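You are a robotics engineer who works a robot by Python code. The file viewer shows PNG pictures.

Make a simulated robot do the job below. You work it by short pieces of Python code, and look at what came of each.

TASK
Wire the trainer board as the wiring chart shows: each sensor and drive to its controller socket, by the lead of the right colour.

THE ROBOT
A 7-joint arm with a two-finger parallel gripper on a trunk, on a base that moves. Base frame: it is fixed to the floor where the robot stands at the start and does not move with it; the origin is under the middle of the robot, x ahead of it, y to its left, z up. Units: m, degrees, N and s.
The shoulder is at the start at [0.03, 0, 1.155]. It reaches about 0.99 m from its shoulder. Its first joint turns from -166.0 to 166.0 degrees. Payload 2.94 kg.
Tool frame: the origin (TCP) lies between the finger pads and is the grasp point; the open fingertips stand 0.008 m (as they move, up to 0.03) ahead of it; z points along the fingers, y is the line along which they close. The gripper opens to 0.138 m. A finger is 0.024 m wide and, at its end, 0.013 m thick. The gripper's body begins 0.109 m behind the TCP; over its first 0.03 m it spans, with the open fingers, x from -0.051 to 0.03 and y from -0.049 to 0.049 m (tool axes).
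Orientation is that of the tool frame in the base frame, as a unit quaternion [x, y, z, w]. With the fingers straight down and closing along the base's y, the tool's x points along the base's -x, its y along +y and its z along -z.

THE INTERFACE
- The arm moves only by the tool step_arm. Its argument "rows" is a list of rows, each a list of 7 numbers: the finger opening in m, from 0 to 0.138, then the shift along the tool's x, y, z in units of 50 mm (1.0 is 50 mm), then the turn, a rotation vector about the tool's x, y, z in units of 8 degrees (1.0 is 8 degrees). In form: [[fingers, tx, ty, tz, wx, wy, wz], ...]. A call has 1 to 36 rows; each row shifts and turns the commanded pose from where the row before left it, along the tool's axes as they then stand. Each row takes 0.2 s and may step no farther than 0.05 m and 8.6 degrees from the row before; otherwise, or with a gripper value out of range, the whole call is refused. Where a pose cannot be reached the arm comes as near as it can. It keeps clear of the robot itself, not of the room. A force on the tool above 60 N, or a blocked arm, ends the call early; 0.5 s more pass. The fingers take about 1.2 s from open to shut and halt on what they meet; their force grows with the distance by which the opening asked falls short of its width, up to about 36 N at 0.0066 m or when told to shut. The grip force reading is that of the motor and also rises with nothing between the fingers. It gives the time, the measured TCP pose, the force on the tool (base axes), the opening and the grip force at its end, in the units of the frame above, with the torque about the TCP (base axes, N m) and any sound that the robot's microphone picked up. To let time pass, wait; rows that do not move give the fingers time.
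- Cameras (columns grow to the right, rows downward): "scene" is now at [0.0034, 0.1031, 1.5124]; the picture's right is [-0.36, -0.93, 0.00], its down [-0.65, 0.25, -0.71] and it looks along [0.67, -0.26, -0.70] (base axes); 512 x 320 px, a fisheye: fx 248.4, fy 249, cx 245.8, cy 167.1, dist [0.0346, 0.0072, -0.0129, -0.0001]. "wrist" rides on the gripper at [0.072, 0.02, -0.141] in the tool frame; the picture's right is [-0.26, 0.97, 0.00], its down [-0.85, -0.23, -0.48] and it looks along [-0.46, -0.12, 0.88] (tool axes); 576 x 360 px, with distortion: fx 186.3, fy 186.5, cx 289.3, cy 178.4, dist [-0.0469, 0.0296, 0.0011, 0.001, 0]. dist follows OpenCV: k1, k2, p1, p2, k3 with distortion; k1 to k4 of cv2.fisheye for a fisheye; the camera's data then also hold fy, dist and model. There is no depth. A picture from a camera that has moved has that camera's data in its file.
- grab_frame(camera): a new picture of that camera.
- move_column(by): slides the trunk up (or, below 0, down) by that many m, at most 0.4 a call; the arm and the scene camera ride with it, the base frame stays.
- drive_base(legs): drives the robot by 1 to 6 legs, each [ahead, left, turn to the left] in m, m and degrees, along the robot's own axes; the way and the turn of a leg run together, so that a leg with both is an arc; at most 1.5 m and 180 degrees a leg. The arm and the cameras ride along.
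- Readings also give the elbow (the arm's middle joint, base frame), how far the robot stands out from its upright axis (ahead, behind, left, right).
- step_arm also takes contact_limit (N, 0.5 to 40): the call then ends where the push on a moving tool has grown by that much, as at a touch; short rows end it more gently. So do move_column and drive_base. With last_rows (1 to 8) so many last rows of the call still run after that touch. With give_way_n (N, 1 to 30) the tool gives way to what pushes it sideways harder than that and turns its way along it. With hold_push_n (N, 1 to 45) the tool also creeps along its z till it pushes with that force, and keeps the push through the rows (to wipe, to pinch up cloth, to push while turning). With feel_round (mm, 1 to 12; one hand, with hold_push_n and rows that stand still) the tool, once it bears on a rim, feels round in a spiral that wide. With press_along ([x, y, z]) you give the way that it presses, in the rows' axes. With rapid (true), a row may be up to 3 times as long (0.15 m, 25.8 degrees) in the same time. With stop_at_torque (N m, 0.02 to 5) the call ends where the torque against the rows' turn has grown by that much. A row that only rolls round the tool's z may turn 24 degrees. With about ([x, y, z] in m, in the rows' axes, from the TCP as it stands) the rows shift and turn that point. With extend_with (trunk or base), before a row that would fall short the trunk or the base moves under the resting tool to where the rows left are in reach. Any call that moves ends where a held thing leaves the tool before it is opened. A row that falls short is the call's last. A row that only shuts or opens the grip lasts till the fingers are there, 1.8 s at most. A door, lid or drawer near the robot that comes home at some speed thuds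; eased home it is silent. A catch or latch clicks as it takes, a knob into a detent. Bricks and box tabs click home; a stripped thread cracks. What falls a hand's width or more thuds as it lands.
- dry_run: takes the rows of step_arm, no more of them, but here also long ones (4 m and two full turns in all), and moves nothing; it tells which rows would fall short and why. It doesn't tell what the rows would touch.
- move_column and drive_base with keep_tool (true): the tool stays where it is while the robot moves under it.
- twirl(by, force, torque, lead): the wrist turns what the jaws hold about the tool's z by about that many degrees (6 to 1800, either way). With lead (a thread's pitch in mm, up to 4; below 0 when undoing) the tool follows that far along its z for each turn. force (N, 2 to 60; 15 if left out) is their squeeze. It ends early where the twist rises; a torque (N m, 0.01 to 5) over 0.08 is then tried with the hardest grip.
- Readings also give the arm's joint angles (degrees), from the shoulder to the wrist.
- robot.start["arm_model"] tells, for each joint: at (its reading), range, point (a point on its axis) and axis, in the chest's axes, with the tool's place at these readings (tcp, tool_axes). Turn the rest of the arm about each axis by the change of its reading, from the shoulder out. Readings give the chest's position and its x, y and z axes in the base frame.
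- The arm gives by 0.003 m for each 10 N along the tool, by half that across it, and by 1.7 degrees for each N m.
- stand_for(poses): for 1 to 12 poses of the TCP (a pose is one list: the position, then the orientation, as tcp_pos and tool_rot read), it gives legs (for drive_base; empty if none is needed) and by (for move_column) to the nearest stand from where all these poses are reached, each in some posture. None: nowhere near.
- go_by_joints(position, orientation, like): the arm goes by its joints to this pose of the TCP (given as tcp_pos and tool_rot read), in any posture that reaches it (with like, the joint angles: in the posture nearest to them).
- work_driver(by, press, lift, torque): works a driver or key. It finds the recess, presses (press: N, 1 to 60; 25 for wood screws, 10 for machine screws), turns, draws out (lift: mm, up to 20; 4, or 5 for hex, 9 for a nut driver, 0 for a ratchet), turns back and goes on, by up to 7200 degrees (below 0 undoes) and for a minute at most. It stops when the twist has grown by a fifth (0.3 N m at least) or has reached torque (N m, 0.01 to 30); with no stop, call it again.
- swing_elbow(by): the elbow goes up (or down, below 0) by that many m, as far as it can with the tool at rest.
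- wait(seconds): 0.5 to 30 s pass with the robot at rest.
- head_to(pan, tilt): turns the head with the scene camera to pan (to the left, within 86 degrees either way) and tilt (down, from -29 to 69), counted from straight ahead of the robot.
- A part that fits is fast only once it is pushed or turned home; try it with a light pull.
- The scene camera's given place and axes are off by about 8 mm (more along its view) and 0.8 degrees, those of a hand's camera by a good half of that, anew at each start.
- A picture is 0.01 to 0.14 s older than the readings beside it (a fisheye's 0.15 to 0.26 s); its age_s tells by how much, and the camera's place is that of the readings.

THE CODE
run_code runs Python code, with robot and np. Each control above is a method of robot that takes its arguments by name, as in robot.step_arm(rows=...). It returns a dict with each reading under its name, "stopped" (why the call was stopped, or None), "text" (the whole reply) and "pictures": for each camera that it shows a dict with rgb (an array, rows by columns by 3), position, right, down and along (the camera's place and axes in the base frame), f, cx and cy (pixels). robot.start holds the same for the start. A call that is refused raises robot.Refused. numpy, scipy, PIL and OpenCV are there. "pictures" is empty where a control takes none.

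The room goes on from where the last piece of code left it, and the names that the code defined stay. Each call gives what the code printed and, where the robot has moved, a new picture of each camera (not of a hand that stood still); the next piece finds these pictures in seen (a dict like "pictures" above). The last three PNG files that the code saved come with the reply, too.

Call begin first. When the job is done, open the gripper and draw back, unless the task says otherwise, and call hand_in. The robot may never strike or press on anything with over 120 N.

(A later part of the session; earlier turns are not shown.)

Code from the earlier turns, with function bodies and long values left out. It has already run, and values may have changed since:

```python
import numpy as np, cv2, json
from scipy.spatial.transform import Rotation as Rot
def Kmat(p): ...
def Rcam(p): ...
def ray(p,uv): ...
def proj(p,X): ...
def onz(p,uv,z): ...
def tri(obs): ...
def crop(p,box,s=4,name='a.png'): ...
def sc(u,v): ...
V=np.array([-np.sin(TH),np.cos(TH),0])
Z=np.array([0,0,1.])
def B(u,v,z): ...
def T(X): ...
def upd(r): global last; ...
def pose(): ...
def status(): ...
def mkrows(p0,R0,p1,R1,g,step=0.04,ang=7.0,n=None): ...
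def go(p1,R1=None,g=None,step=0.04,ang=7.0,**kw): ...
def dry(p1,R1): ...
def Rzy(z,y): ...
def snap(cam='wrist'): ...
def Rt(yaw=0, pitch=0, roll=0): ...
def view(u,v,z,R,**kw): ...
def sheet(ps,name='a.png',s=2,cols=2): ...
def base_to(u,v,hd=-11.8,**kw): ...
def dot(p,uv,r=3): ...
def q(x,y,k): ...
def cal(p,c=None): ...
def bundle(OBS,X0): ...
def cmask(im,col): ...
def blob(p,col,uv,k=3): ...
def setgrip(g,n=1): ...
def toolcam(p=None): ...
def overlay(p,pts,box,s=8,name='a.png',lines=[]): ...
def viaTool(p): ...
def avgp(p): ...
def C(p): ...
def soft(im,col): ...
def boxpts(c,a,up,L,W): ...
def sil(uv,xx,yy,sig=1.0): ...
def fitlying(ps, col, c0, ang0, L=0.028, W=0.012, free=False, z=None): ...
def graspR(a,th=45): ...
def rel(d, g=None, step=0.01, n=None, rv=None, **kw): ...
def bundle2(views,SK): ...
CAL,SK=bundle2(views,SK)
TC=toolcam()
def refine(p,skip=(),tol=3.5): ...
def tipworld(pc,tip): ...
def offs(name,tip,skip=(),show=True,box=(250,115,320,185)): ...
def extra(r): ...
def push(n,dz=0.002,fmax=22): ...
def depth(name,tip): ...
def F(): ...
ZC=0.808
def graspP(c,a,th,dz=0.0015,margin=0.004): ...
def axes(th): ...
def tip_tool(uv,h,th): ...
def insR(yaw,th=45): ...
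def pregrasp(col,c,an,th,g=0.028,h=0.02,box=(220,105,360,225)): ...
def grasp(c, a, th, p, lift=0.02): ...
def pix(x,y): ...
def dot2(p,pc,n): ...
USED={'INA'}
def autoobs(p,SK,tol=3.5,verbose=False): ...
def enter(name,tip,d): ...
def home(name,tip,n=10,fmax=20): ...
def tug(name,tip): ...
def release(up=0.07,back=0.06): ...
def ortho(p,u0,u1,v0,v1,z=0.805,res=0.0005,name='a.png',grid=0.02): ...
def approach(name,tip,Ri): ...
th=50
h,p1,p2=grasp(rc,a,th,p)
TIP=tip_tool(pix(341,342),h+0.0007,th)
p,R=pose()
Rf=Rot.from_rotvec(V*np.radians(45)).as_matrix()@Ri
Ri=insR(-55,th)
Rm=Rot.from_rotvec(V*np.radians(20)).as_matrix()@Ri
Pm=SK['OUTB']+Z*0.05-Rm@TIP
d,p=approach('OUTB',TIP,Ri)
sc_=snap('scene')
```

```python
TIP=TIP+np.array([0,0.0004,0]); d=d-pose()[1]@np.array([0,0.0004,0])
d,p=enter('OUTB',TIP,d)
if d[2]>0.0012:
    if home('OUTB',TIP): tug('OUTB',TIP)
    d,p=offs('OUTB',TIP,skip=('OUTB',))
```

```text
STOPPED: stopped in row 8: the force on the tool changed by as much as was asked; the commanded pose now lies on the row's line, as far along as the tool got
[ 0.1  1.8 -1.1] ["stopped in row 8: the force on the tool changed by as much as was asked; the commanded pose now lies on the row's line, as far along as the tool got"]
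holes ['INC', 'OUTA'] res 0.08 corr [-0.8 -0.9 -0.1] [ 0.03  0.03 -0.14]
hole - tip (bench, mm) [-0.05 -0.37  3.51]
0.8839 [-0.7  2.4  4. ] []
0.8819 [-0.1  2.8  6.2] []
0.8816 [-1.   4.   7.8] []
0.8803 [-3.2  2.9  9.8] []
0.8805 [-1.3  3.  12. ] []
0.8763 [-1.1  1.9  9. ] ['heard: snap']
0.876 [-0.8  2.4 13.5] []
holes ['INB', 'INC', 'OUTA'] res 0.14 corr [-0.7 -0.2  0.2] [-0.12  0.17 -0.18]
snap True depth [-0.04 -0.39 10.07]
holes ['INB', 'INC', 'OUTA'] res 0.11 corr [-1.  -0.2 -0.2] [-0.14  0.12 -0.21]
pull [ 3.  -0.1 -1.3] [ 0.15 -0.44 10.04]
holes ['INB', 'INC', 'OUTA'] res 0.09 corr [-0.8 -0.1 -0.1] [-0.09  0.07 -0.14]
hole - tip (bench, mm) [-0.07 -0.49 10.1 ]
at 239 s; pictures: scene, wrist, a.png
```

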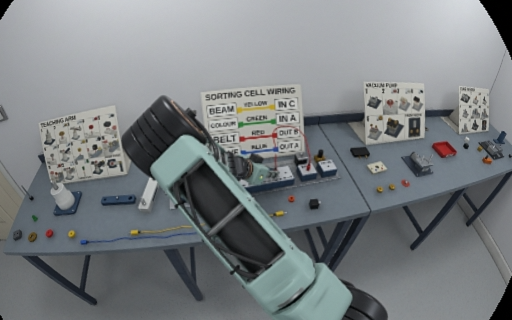

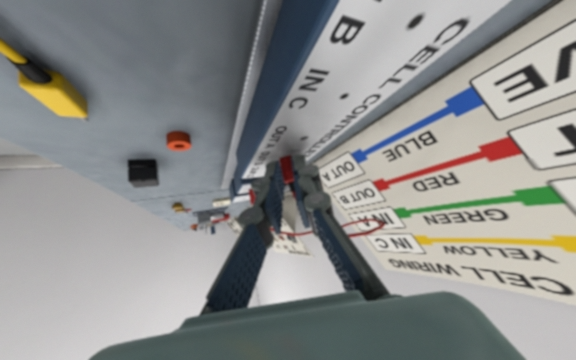

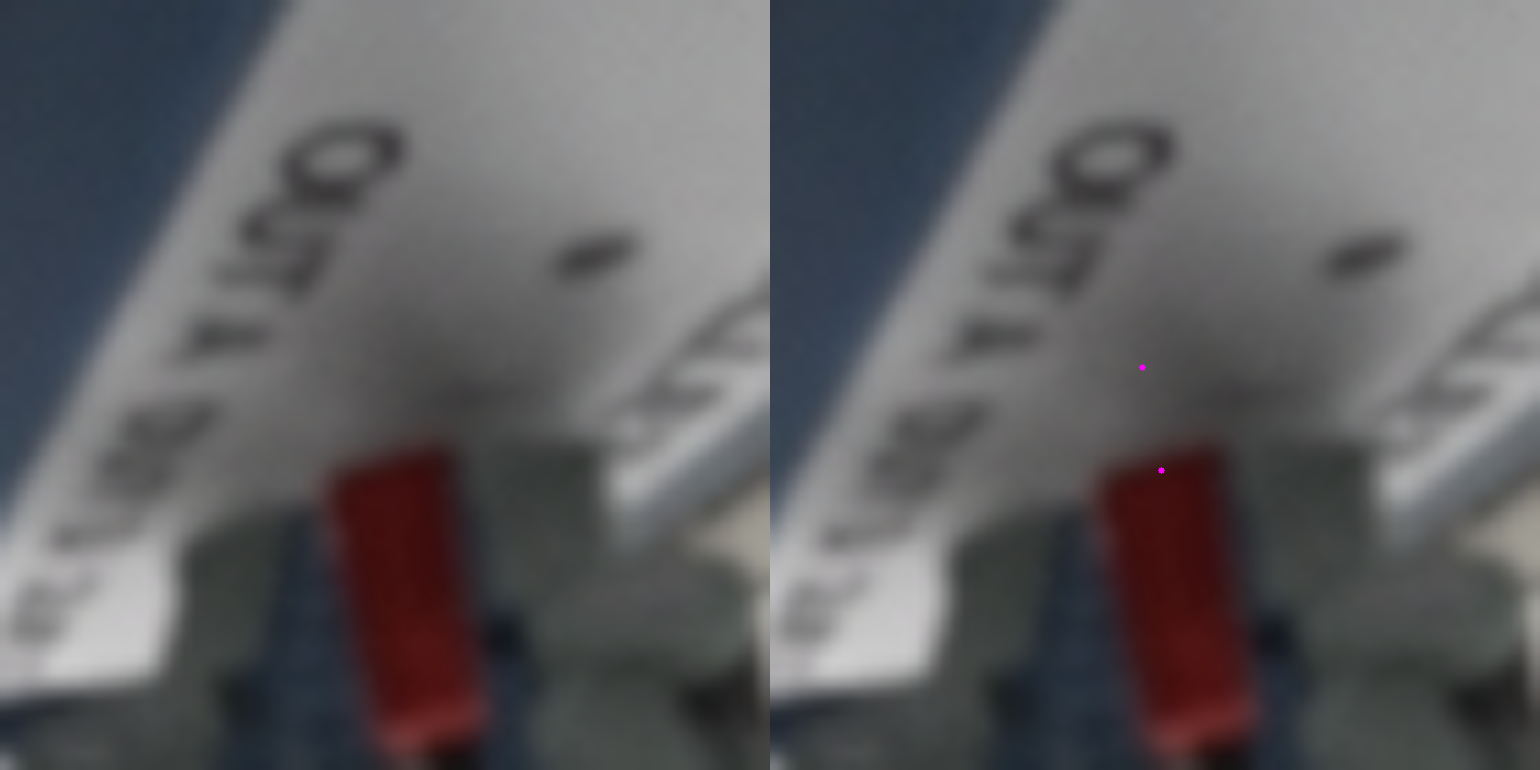

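```python
K4=release();USED.add('OUTB')
go(B(0.63,-0.28,1.03),Rt(0,10));status()
go(B(0.63,-0.28,1.0),Rt(60,-10));status()
M2=view(0.63,-0.29,0.92,Rt(90,-35))
yc,ya,an=fitlying([M2],'y',B(0.6326,-0.3302,ZC),-90,L=0.024,W=0.0125,z=ZC)
th=45
yc,ya,an,p=pregrasp('y',yc,an,th,g=0.026)
```

```text
tcp(T) [ 0.742  -0.2919  0.9842] z [ 0.446 -0.627 -0.639] y [0.817 0.577 0.003] F(T) [-0.8  0.7  0.7] gap 0.0279 gf 0.3 q [-44.3, 40.7, -32.3, 109.9, -57.6, 33.6, 125.2] t 242.9
tcp(T) [ 0.6326 -0.2813  1.0293] z [ 0.169  0.007 -0.986] y [0.004 1.    0.008] F(T) [ 0.5 -0.3 -0.4] gap 0.0279 gf 0.2 q [11.1, 13.5, 10.6, 117.2, -3.0, 39.7, 1.3] t 245.3
go off by 0.0035 0.3
clock: 247.8
tcp_pos: [0.5569, -0.4011, 1.0015]
tool_rot: [-0.405, 0.91, -0.037, -0.081]
force: [0.3, 0.7, 0.4]
wrist_torque: [0.01, -0.03, 0.02]
finger_gap: 0.0279
grip_force: 0.0
joint angles: [10.2, 25.8, 17.8, 105.5, -19.0, 57.4, -42.2]
elbow: [0.3012, -0.3635, 1.467]
joints allow a turn about the tool's z of: [280.0, -160.0]
trunk travel left (down, up): [-0.377, 0.076]
robot x, y, heading: [0.094, -0.294, -11.9]
stands out: [0.549, 0.283, 0.283, 0.283]
chest position: [0.0932, -0.2954, 1.1566]
chest axes: [[0.9785, -0.2062, 0.0002], [0.2062, 0.9785, 0.0], [-0.0002, 0.0, 1.0]]
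head pan, tilt: [-10.1, 43.9]
tcp(T) [ 0.6272 -0.2787  1.0015] z [-0.088 -0.154 -0.984] y [-0.864  0.503 -0.002] F(T) [0.2 0.7 0.4] gap 0.0279 gf 0.0 q [10.2, 25.8, 17.8, 105.5, -19.0, 57.4, -42.2] t 247.8
tcp(T) [ 0.6313 -0.2909  0.9194] z [ 0.002 -0.57  -0.822] y [-1.    -0.    -0.002] F(T) [-0.4  0.  -0.4] gap 0.0279 gf 0.1 q [-8.1, 38.9, 10.8, 108.8, -49.9, 57.0, -35.7] t 250.0
plug y [ 0.6324 -0.3306  0.808 ] ang -91.2 L,W 0.024 0.0125 rms 0.065
every row is in reach
tcp(T) [ 0.6328 -0.3106  0.852 ] z [-0.013 -0.71  -0.704] y [-1.     0.018  0.   ] F(T) [ 1.2 -0.8  0. ] gap 0.0254 gf 0.1 q [-14.7, 52.6, 5.0, 103.5, -56.6, 59.5, -25.0] t 253.1
plug y [ 0.633  -0.3309  0.808 ] ang -91.3 L,W 0.024 0.0125 rms 0.055
at 253 s; pictures: scene, wrist, b.png, a.png
```

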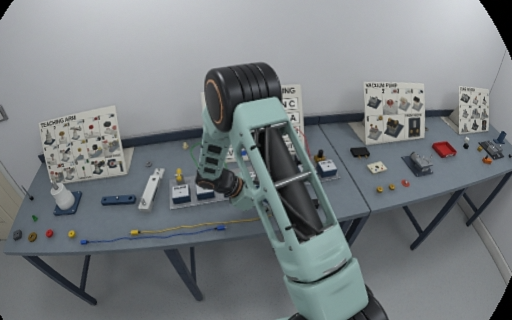

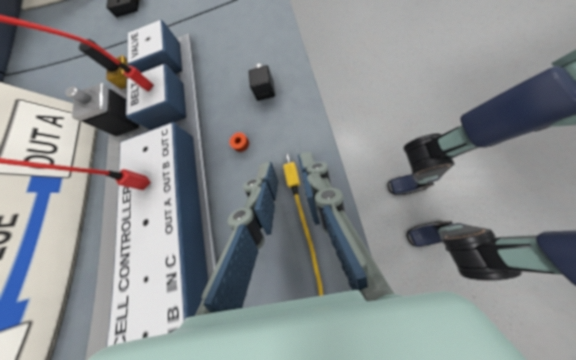

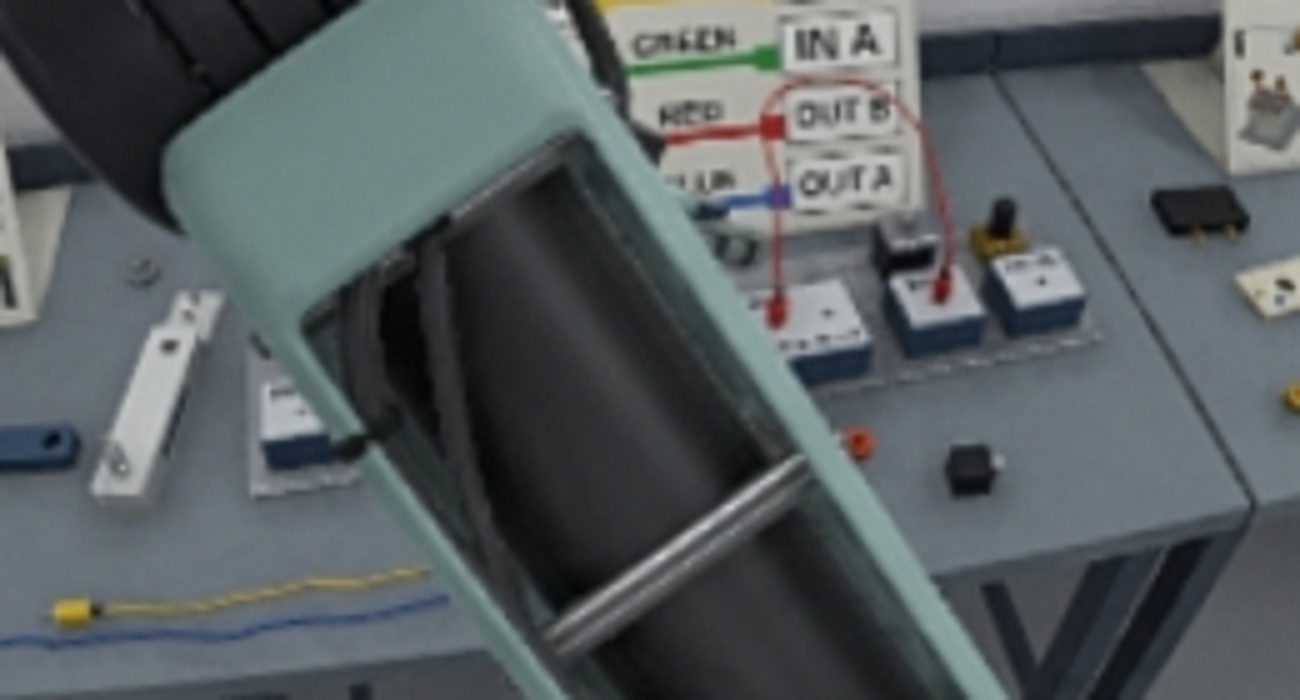

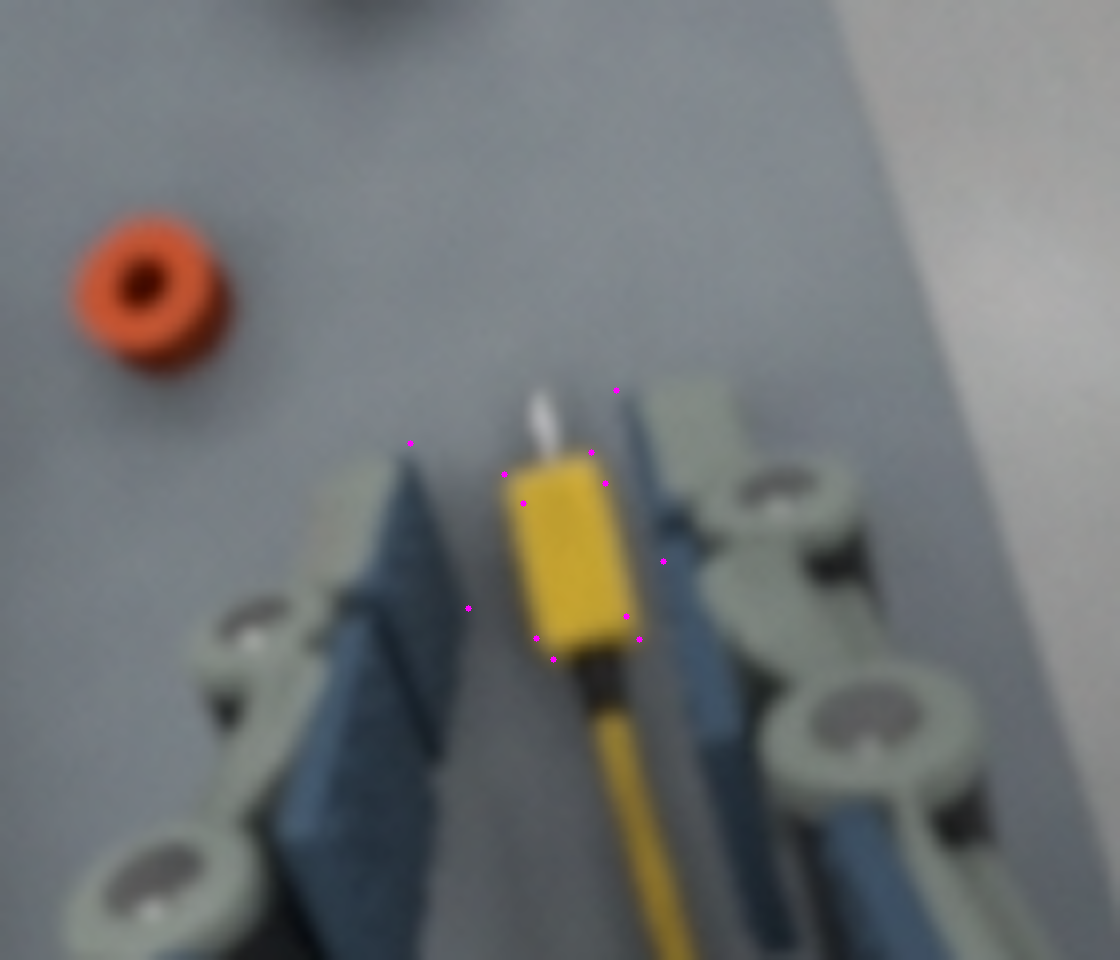

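```python
h,p1,p2=grasp(yc,ya,th,p)
```

```text
tcp(T) [ 0.6335 -0.3139  0.8293] z [-0.012 -0.707 -0.707] y [-1.     0.018 -0.001] F(T) [-0.7 -1.   0.3] gap 0.0131 gf 36.2 q [-14.0, 55.8, 5.4, 102.2, -58.3, 58.6, -23.2] t 257.7
tcp(T) [ 0.635  -0.3119  0.8501] z [-0.011 -0.708 -0.706] y [-1.     0.017 -0.002] F(T) [ 0.6  0.2 -0.3] gap 0.0131 gf 35.5 q [-13.8, 52.9, 5.8, 103.4, -57.5, 59.6, -24.7] t 259.3
h 0.02120965579372769
at 259 s; pictures: scene, wrist, a.png
```

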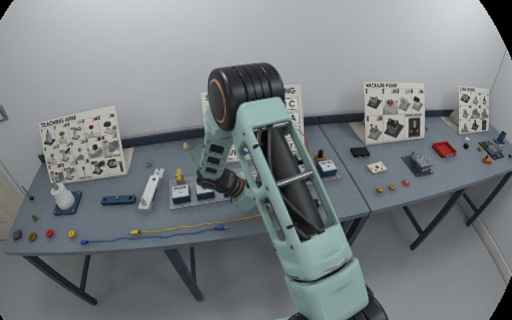

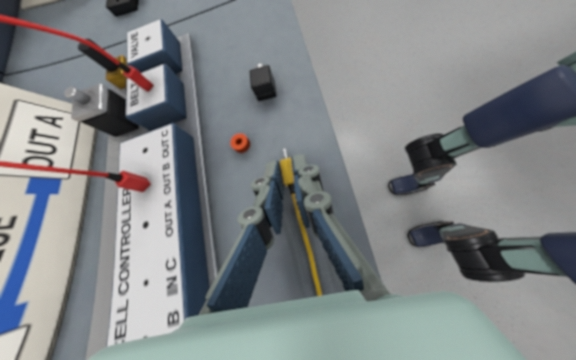

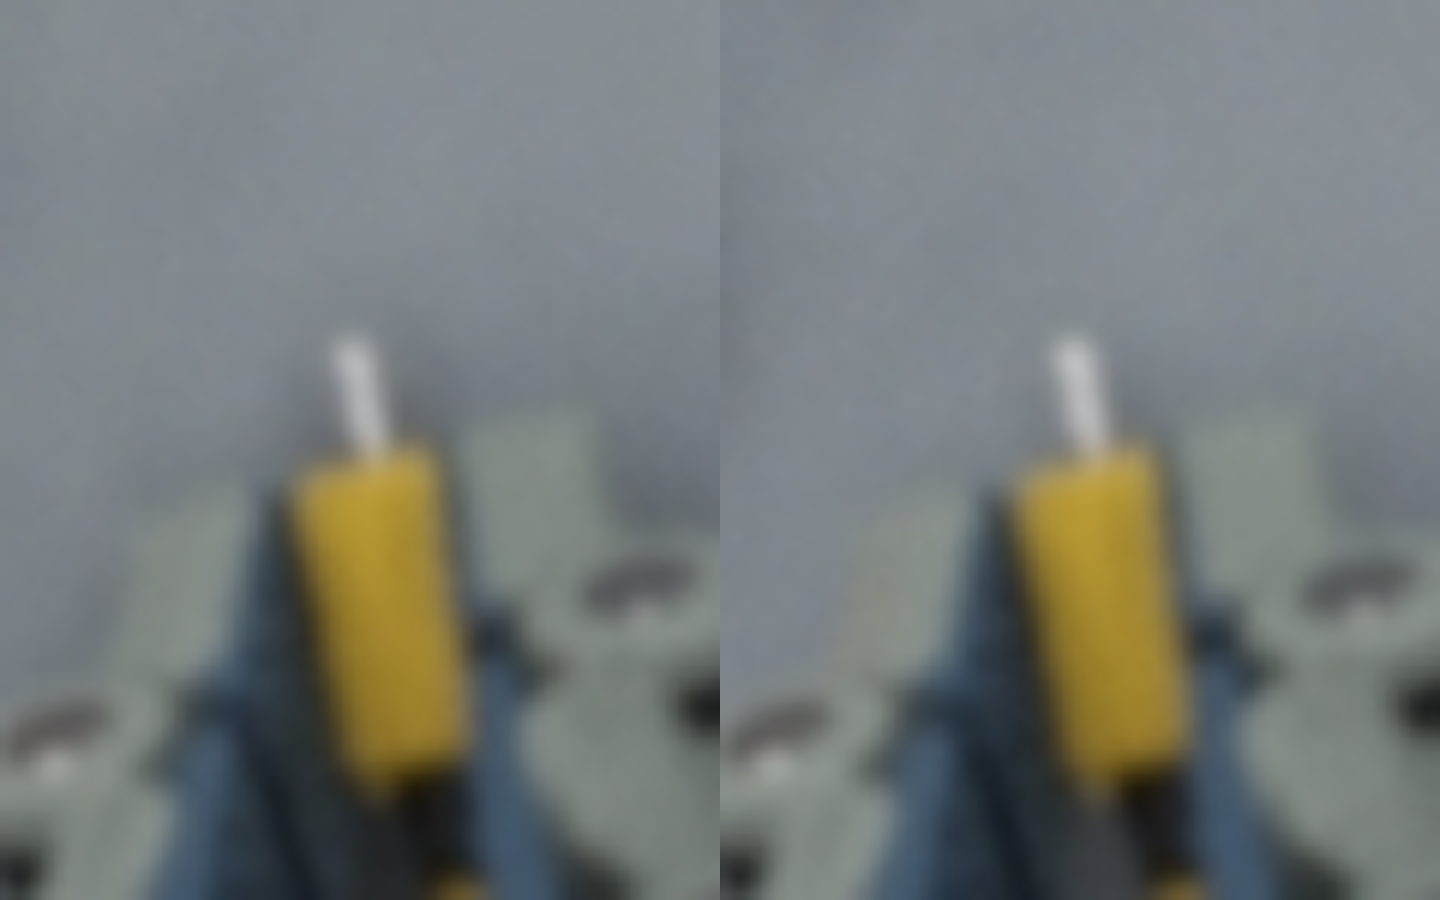

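```python
TIP=tip_tool(pix(349,333),0.0222,th);print(TIP,TIP@axes(th)[0],'margin',TIP@axes(th)[0]-0.014-0.0276)
p,R=pose()
go(B(0.65,-0.32,0.92),R,step=0.015)
Ri=insR(30,th)
print(dry(B(0.70,-0.32,0.94),Ri))
go(B(0.70,-0.32,0.94),Ri,ang=4);status()
sc_=snap('scene');crop(sc_,(90,110,370,260),5,'c.png')
go(B(0.71,-0.27,0.935),Ri,step=0.015);status()
d,p=approach('INC',TIP,Ri)
sc_=snap('scene');crop(sc_,(90,110,370,260),5,'b.png')
```

```text
[0.01563523 0.00071466 0.04703077] 0.04431155823254167 margin 0.0027115582325416693
every row is in reach
tcp(T) [ 0.6981 -0.3188  0.9401] z [ 0.612  0.358 -0.705] y [-0.501  0.865  0.004] F(T) [-0.2  0.2  0.1] gap 0.0131 gf 36.0 q [69.9, 49.5, 56.2, 126.5, -11.3, -3.0, -52.8] t 266.5
tcp(T) [ 0.7122 -0.2706  0.9342] z [ 0.613  0.35  -0.709] y [-0.5    0.866 -0.005] F(T) [ 0.3 -0.  -0.3] gap 0.0131 gf 35.7 q [59.1, 47.0, 52.0, 127.2, -7.3, -8.9, -49.8] t 267.7
tcp(T) [ 0.7588 -0.2685  0.9038] z [ 0.611  0.349 -0.71 ] y [-0.497  0.868 -0.001] F(T) [0.2 0.7 0.5] gap 0.0131 gf 35.8 q [51.0, 53.0, 46.5, 117.8, -7.5, -8.1, -49.8] t 270.7
holes ['BEAM', 'INB', 'INC', 'OUTA', 'OUTC'] res 0.07 corr [-0.  -0.4  0.2] [ 0.05 -0.04  0.05]
hole - tip (bench, mm) [  2.18  -0.26 -13.25]
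tcp(T) [ 0.7625 -0.2687  0.8964] z [ 0.611  0.349 -0.71 ] y [-0.497  0.868 -0.001] F(T) [ 0.3  0.2 -0.2] gap 0.0131 gf 35.7 q [50.5, 54.0, 46.0, 117.2, -7.9, -8.5, -50.0] t 272.0
holes ['BEAM', 'INB', 'INC', 'OUTA', 'OUTC'] res 0.05 corr [-0.  -0.2 -1.1] [0.05 0.03 0.07]
hole - tip (bench, mm) [ 0.    0.25 -6.78]
at 272 s; pictures: scene, wrist, c.png, a.png, b.png
```

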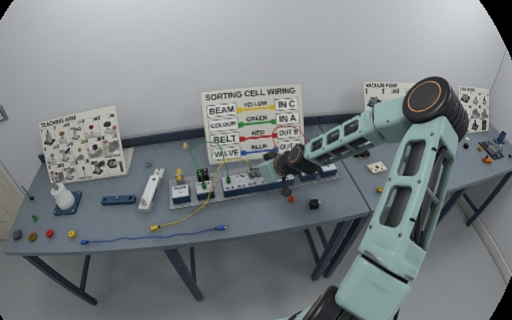

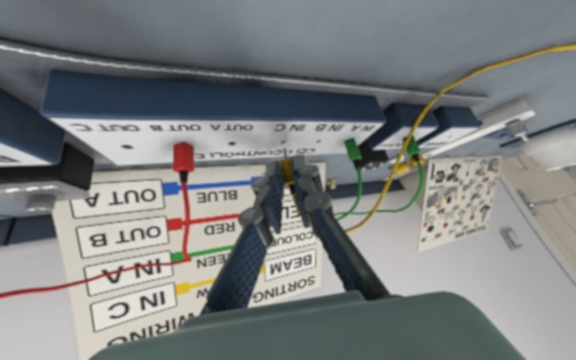

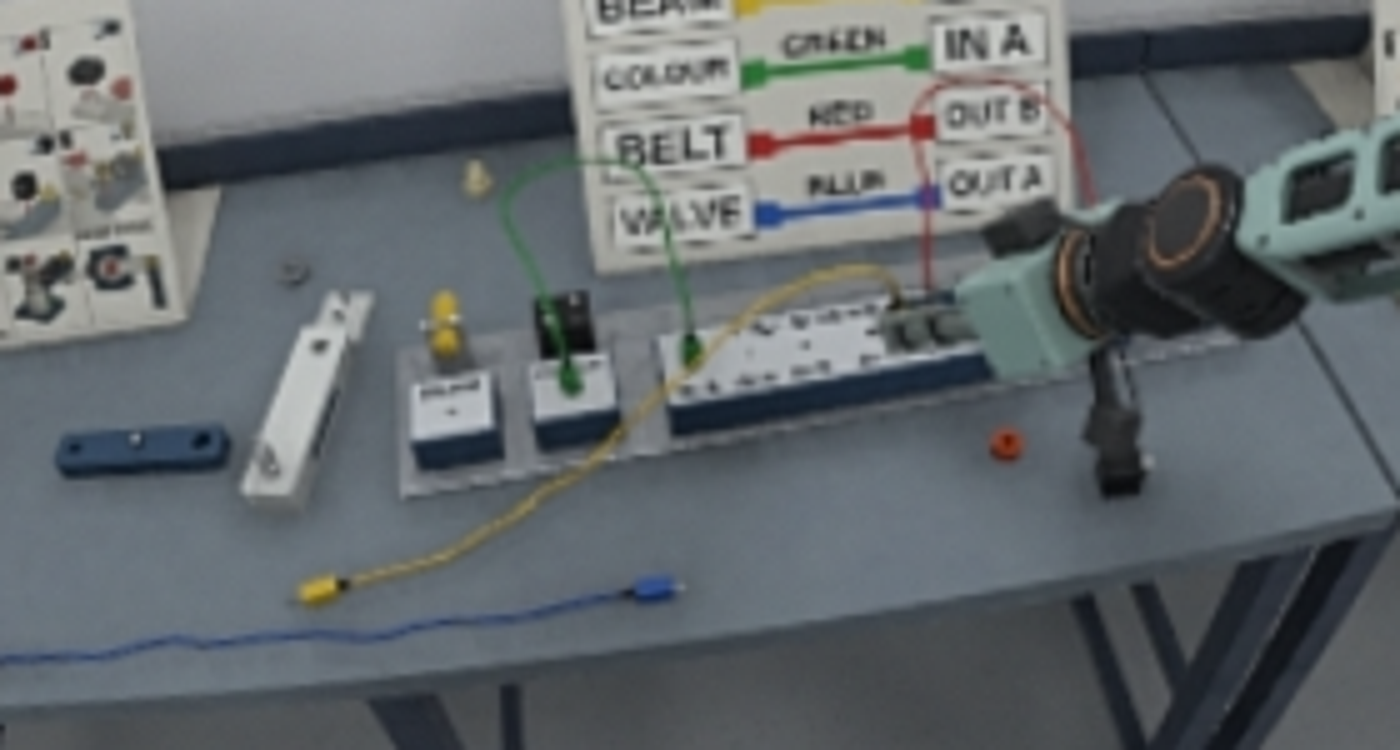

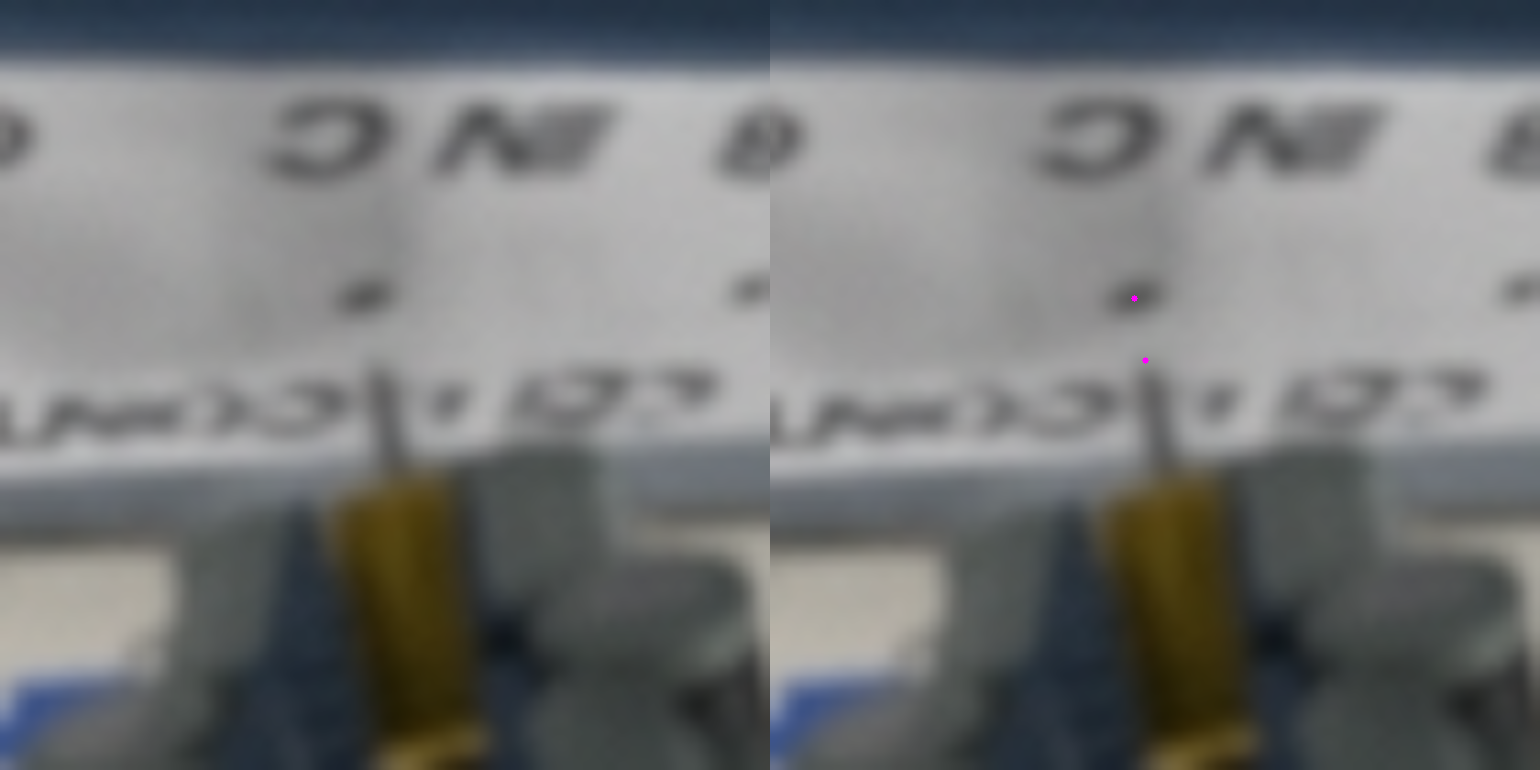

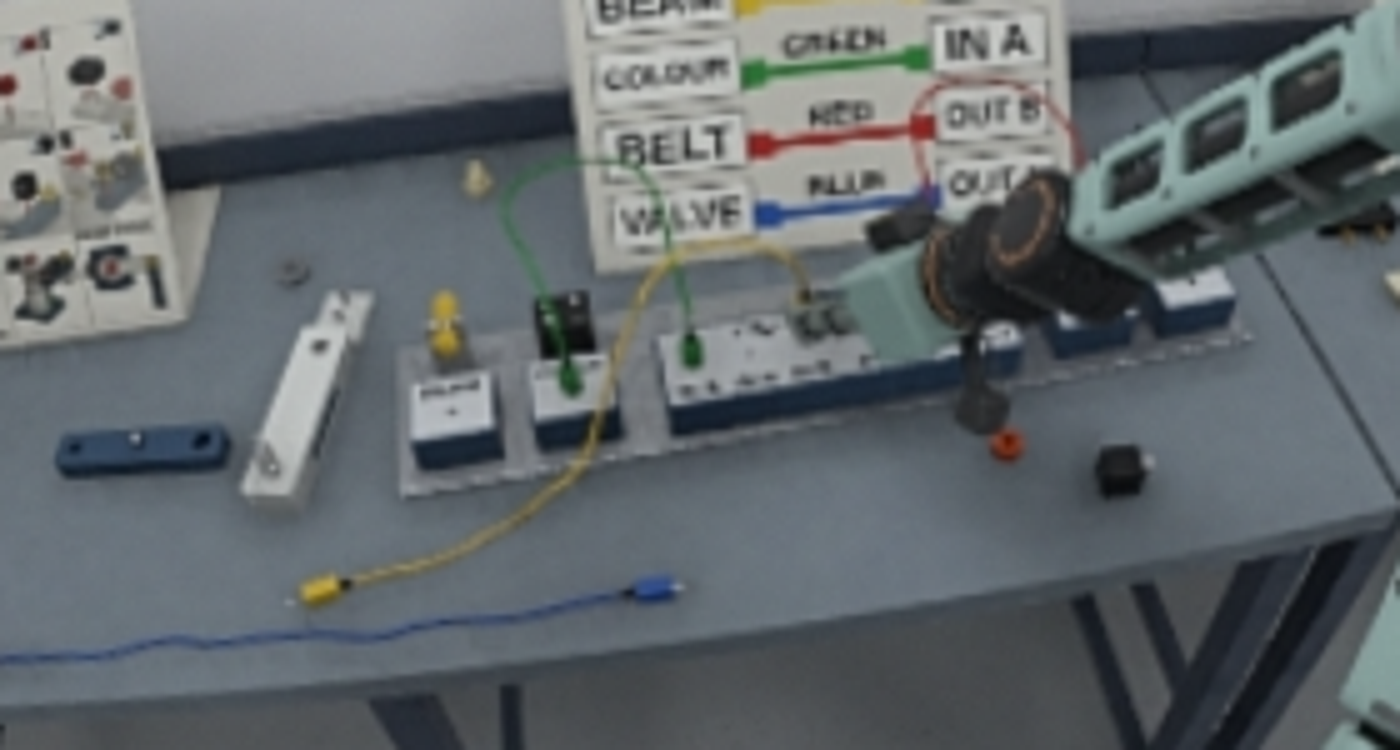

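```python
d,p=enter('INC',TIP,d)
if d[2]>0.002:
    if home('INC',TIP): tug('INC',TIP)
    d,p=offs('INC',TIP,skip=('INC',))
```

```text
STOPPED: stopped in row 8: the force on the tool changed by as much as was asked; the commanded pose now lies on the row's line, as far along as the tool got
[-2.2 -0.7 -0.7] ["stopped in row 8: the force on the tool changed by as much as was asked; the commanded pose now lies on the row's line, as far along as the tool got"]
holes ['BEAM', 'INB', 'OUTA', 'OUTC'] res 0.04 corr [ 0.1 -0.5  0.2] [ 0.07 -0.01  0.07]
hole - tip (bench, mm) [0.38 0.04 4.31]
0.8855 [-4.  -1.7  3.4] []
0.883 [-3.4 -0.2  3.1] []
0.8814 [-2.3 -0.7  5.2] []
0.8811 [-4.7  0.2  7. ] []
0.8814 [-2.4  0.5  7.9] []
0.8797 [-3.4 -1.5 11.3] []
0.8757 [-0.8  0.8  8.8] ['heard: snap']
0.8759 [-2.6 -0.2  9.7] []
0.8758 [-3.   0.5 13.4] []
holes ['BEAM', 'INB', 'OUTA', 'OUTC'] res 0.11 corr [-0.6 -0.4 -0.4] [0.07 0.02 0.02]
snap True depth [ 0.72  0.14 14.55]
holes ['INB', 'OUTA', 'OUTC'] res 0.05 corr [-0.2 -0.3  0.6] [ 0.05 -0.04  0.01]
pull [ 0.5 -0.5 -2.9] [6.200e-01 1.000e-02 1.456e+01]
holes ['INB', 'OUTA', 'OUTC'] res 0.03 corr [-0.3 -0.3  0.5] [ 0.05 -0.03  0.01]
hole - tip (bench, mm) [ 0.7   0.08 14.51]
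at 289 s; pictures: scene, wrist, a.png
```

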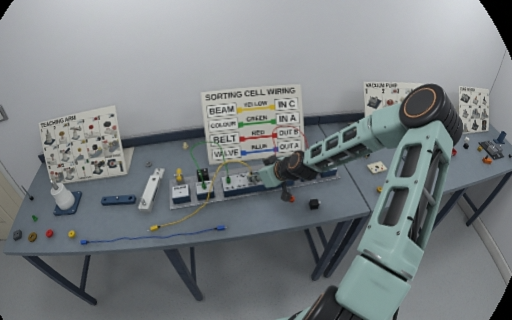

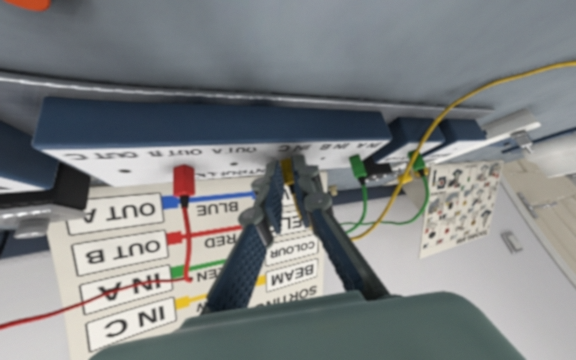

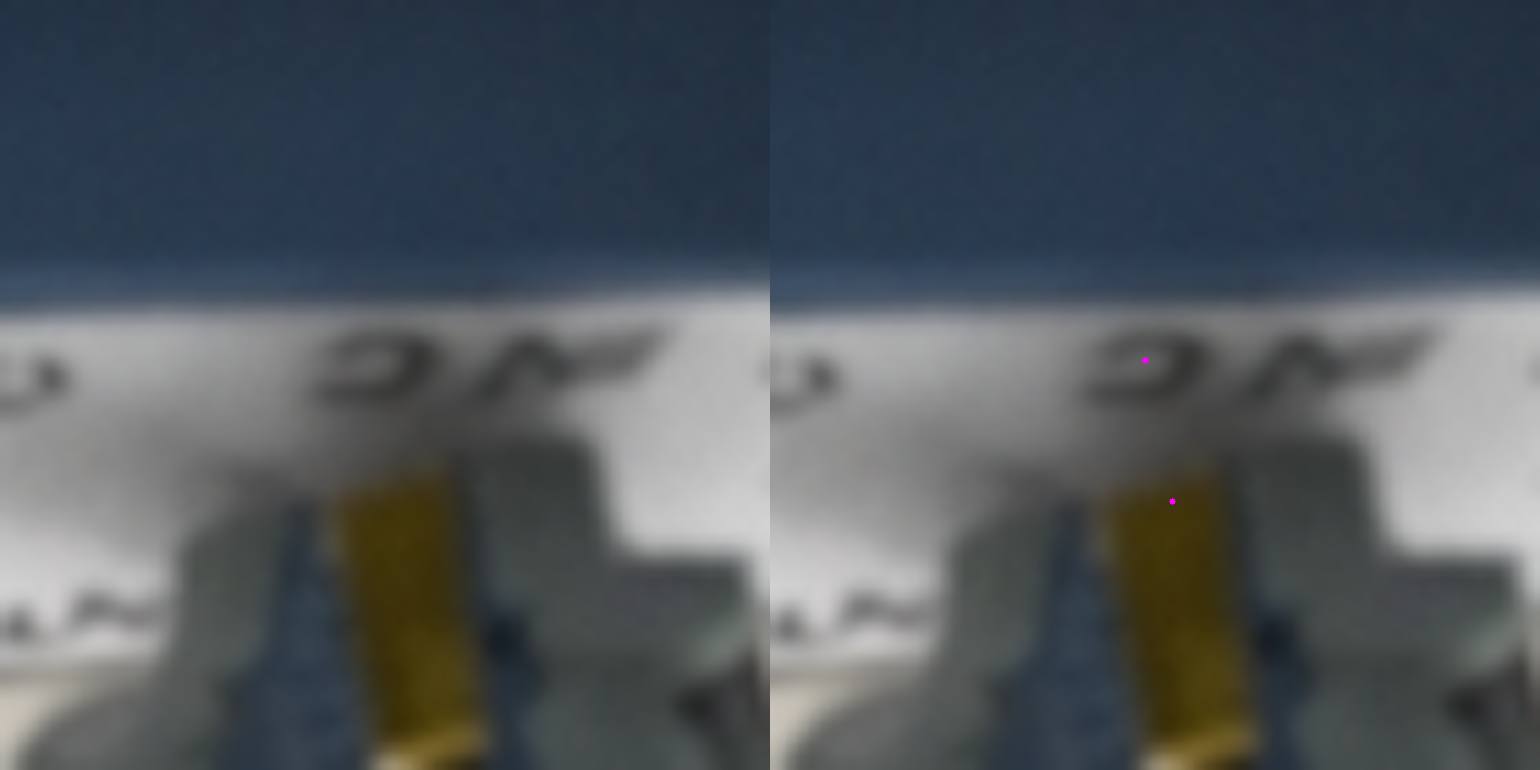

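```python
K5=release();USED.add('INC')
go(B(0.62,-0.25,1.07),Rt(0,10));status()
base_to(0.15,-0.10)
go(B(0.63,0.03,1.04),Rt(-60,0));status()
L4=view(0.645,0.08,0.93,Rt(-90,-25))
ortho(L4,0.58,0.78,-0.1,0.3,res=0.0003,name='c.png')
```

```text
tcp(T) [ 0.7227 -0.2903  0.9881] z [ 0.61   0.355 -0.708] y [-0.499  0.867  0.004] F(T) [-0.7 -0.1  0.3] gap 0.0278 gf 0.2 q [65.7, 42.3, 59.1, 124.0, -8.6, 0.9, -45.9] t 292.5
tcp(T) [ 0.6184 -0.2518  1.0699] z [ 0.176 -0.002 -0.984] y [ 0.003  1.    -0.002] F(T) [-0.5 -0.3 -0.7] gap 0.0278 gf 0.0 q [27.7, 9.1, 33.3, 117.1, -8.5, 45.3, 10.4] t 294.3
base [ 0.152 -0.101  0.   ] -11.7
tcp(T) [0.6313 0.0315 1.0409] z [ 0.002 -0.001 -1.   ] y [0.87  0.493 0.001] F(T) [ 0.  -0.7  0.2] gap 0.0278 gf 0.0 q [3.0, 22.8, 24.0, 103.0, -11.0, 56.6, 86.0] t 298.8
tcp(T) [0.6445 0.0794 0.9293] z [-0.005  0.419 -0.908] y [ 1.     0.002 -0.004] F(T) [0.8 0.2 0.2] gap 0.0278 gf 0.1 q [15.0, 38.3, 29.3, 108.2, 12.3, 34.5, 88.3] t 300.9
at 301 s; pictures: scene, wrist, b.png, c.png
```

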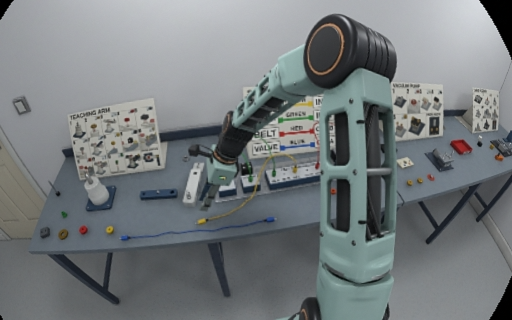

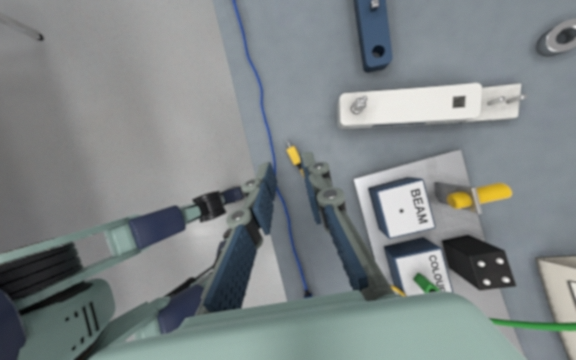

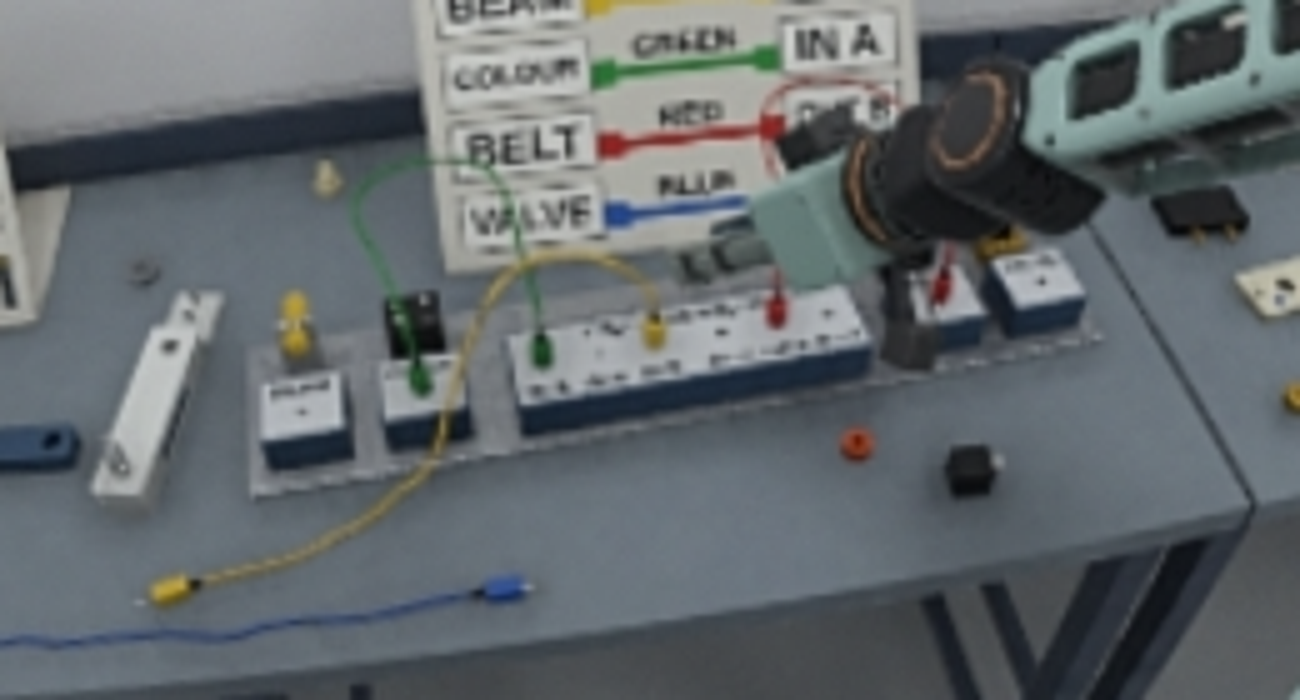

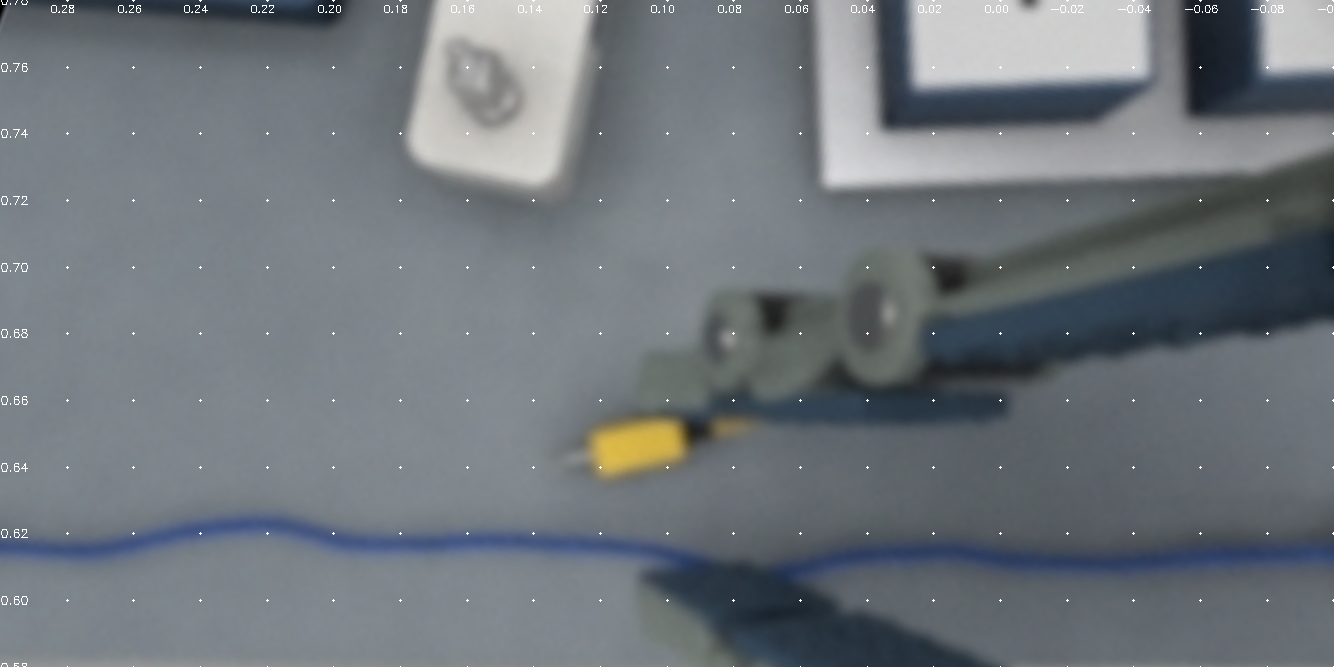

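```python
yc,ya,an=fitlying([L4],'y',B(0.646,0.108,ZC),102,L=0.024,W=0.0125,z=ZC)
th=48
yc,ya,an,p=pregrasp('y',yc,an,th,g=0.025)
import shutil; shutil.copy('a.png','b.png')
h,p1,p2=grasp(yc-ya*0.0005,ya,th,p)
```

```text
plug y [0.6467 0.1085 0.808 ] ang 100.5 L,W 0.024 0.0125 rms 0.084
every row is in reach
tcp(T) [0.6506 0.0891 0.8503] z [-0.124  0.658 -0.743] y [0.982 0.186 0.001] F(T) [ 0.1  0.5 -0.6] gap 0.0247 gf 0.0 q [26.5, 61.7, 37.8, 98.5, 13.0, 37.8, 65.4] t 304.1
plug y [0.6469 0.1077 0.808 ] ang 102.3 L,W 0.024 0.0125 rms 0.053
tcp(T) [0.6516 0.0897 0.8326] z [-0.14   0.654 -0.744] y [ 0.978  0.208 -0.002] F(T) [1.1 0.5 0.1] gap 0.0131 gf 36.3 q [25.3, 64.2, 36.5, 96.0, 12.1, 38.5, 64.2] t 308.5
tcp(T) [0.6533 0.09   0.8522] z [-0.143  0.653 -0.744] y [ 0.978  0.209 -0.004] F(T) [ 0.7 -0.5 -0.5] gap 0.0131 gf 35.6 q [25.6, 61.6, 37.1, 96.9, 12.8, 39.8, 65.1] t 310.0
h 0.024693721983815697
at 310 s; pictures: scene, wrist, b.png, a.png
```

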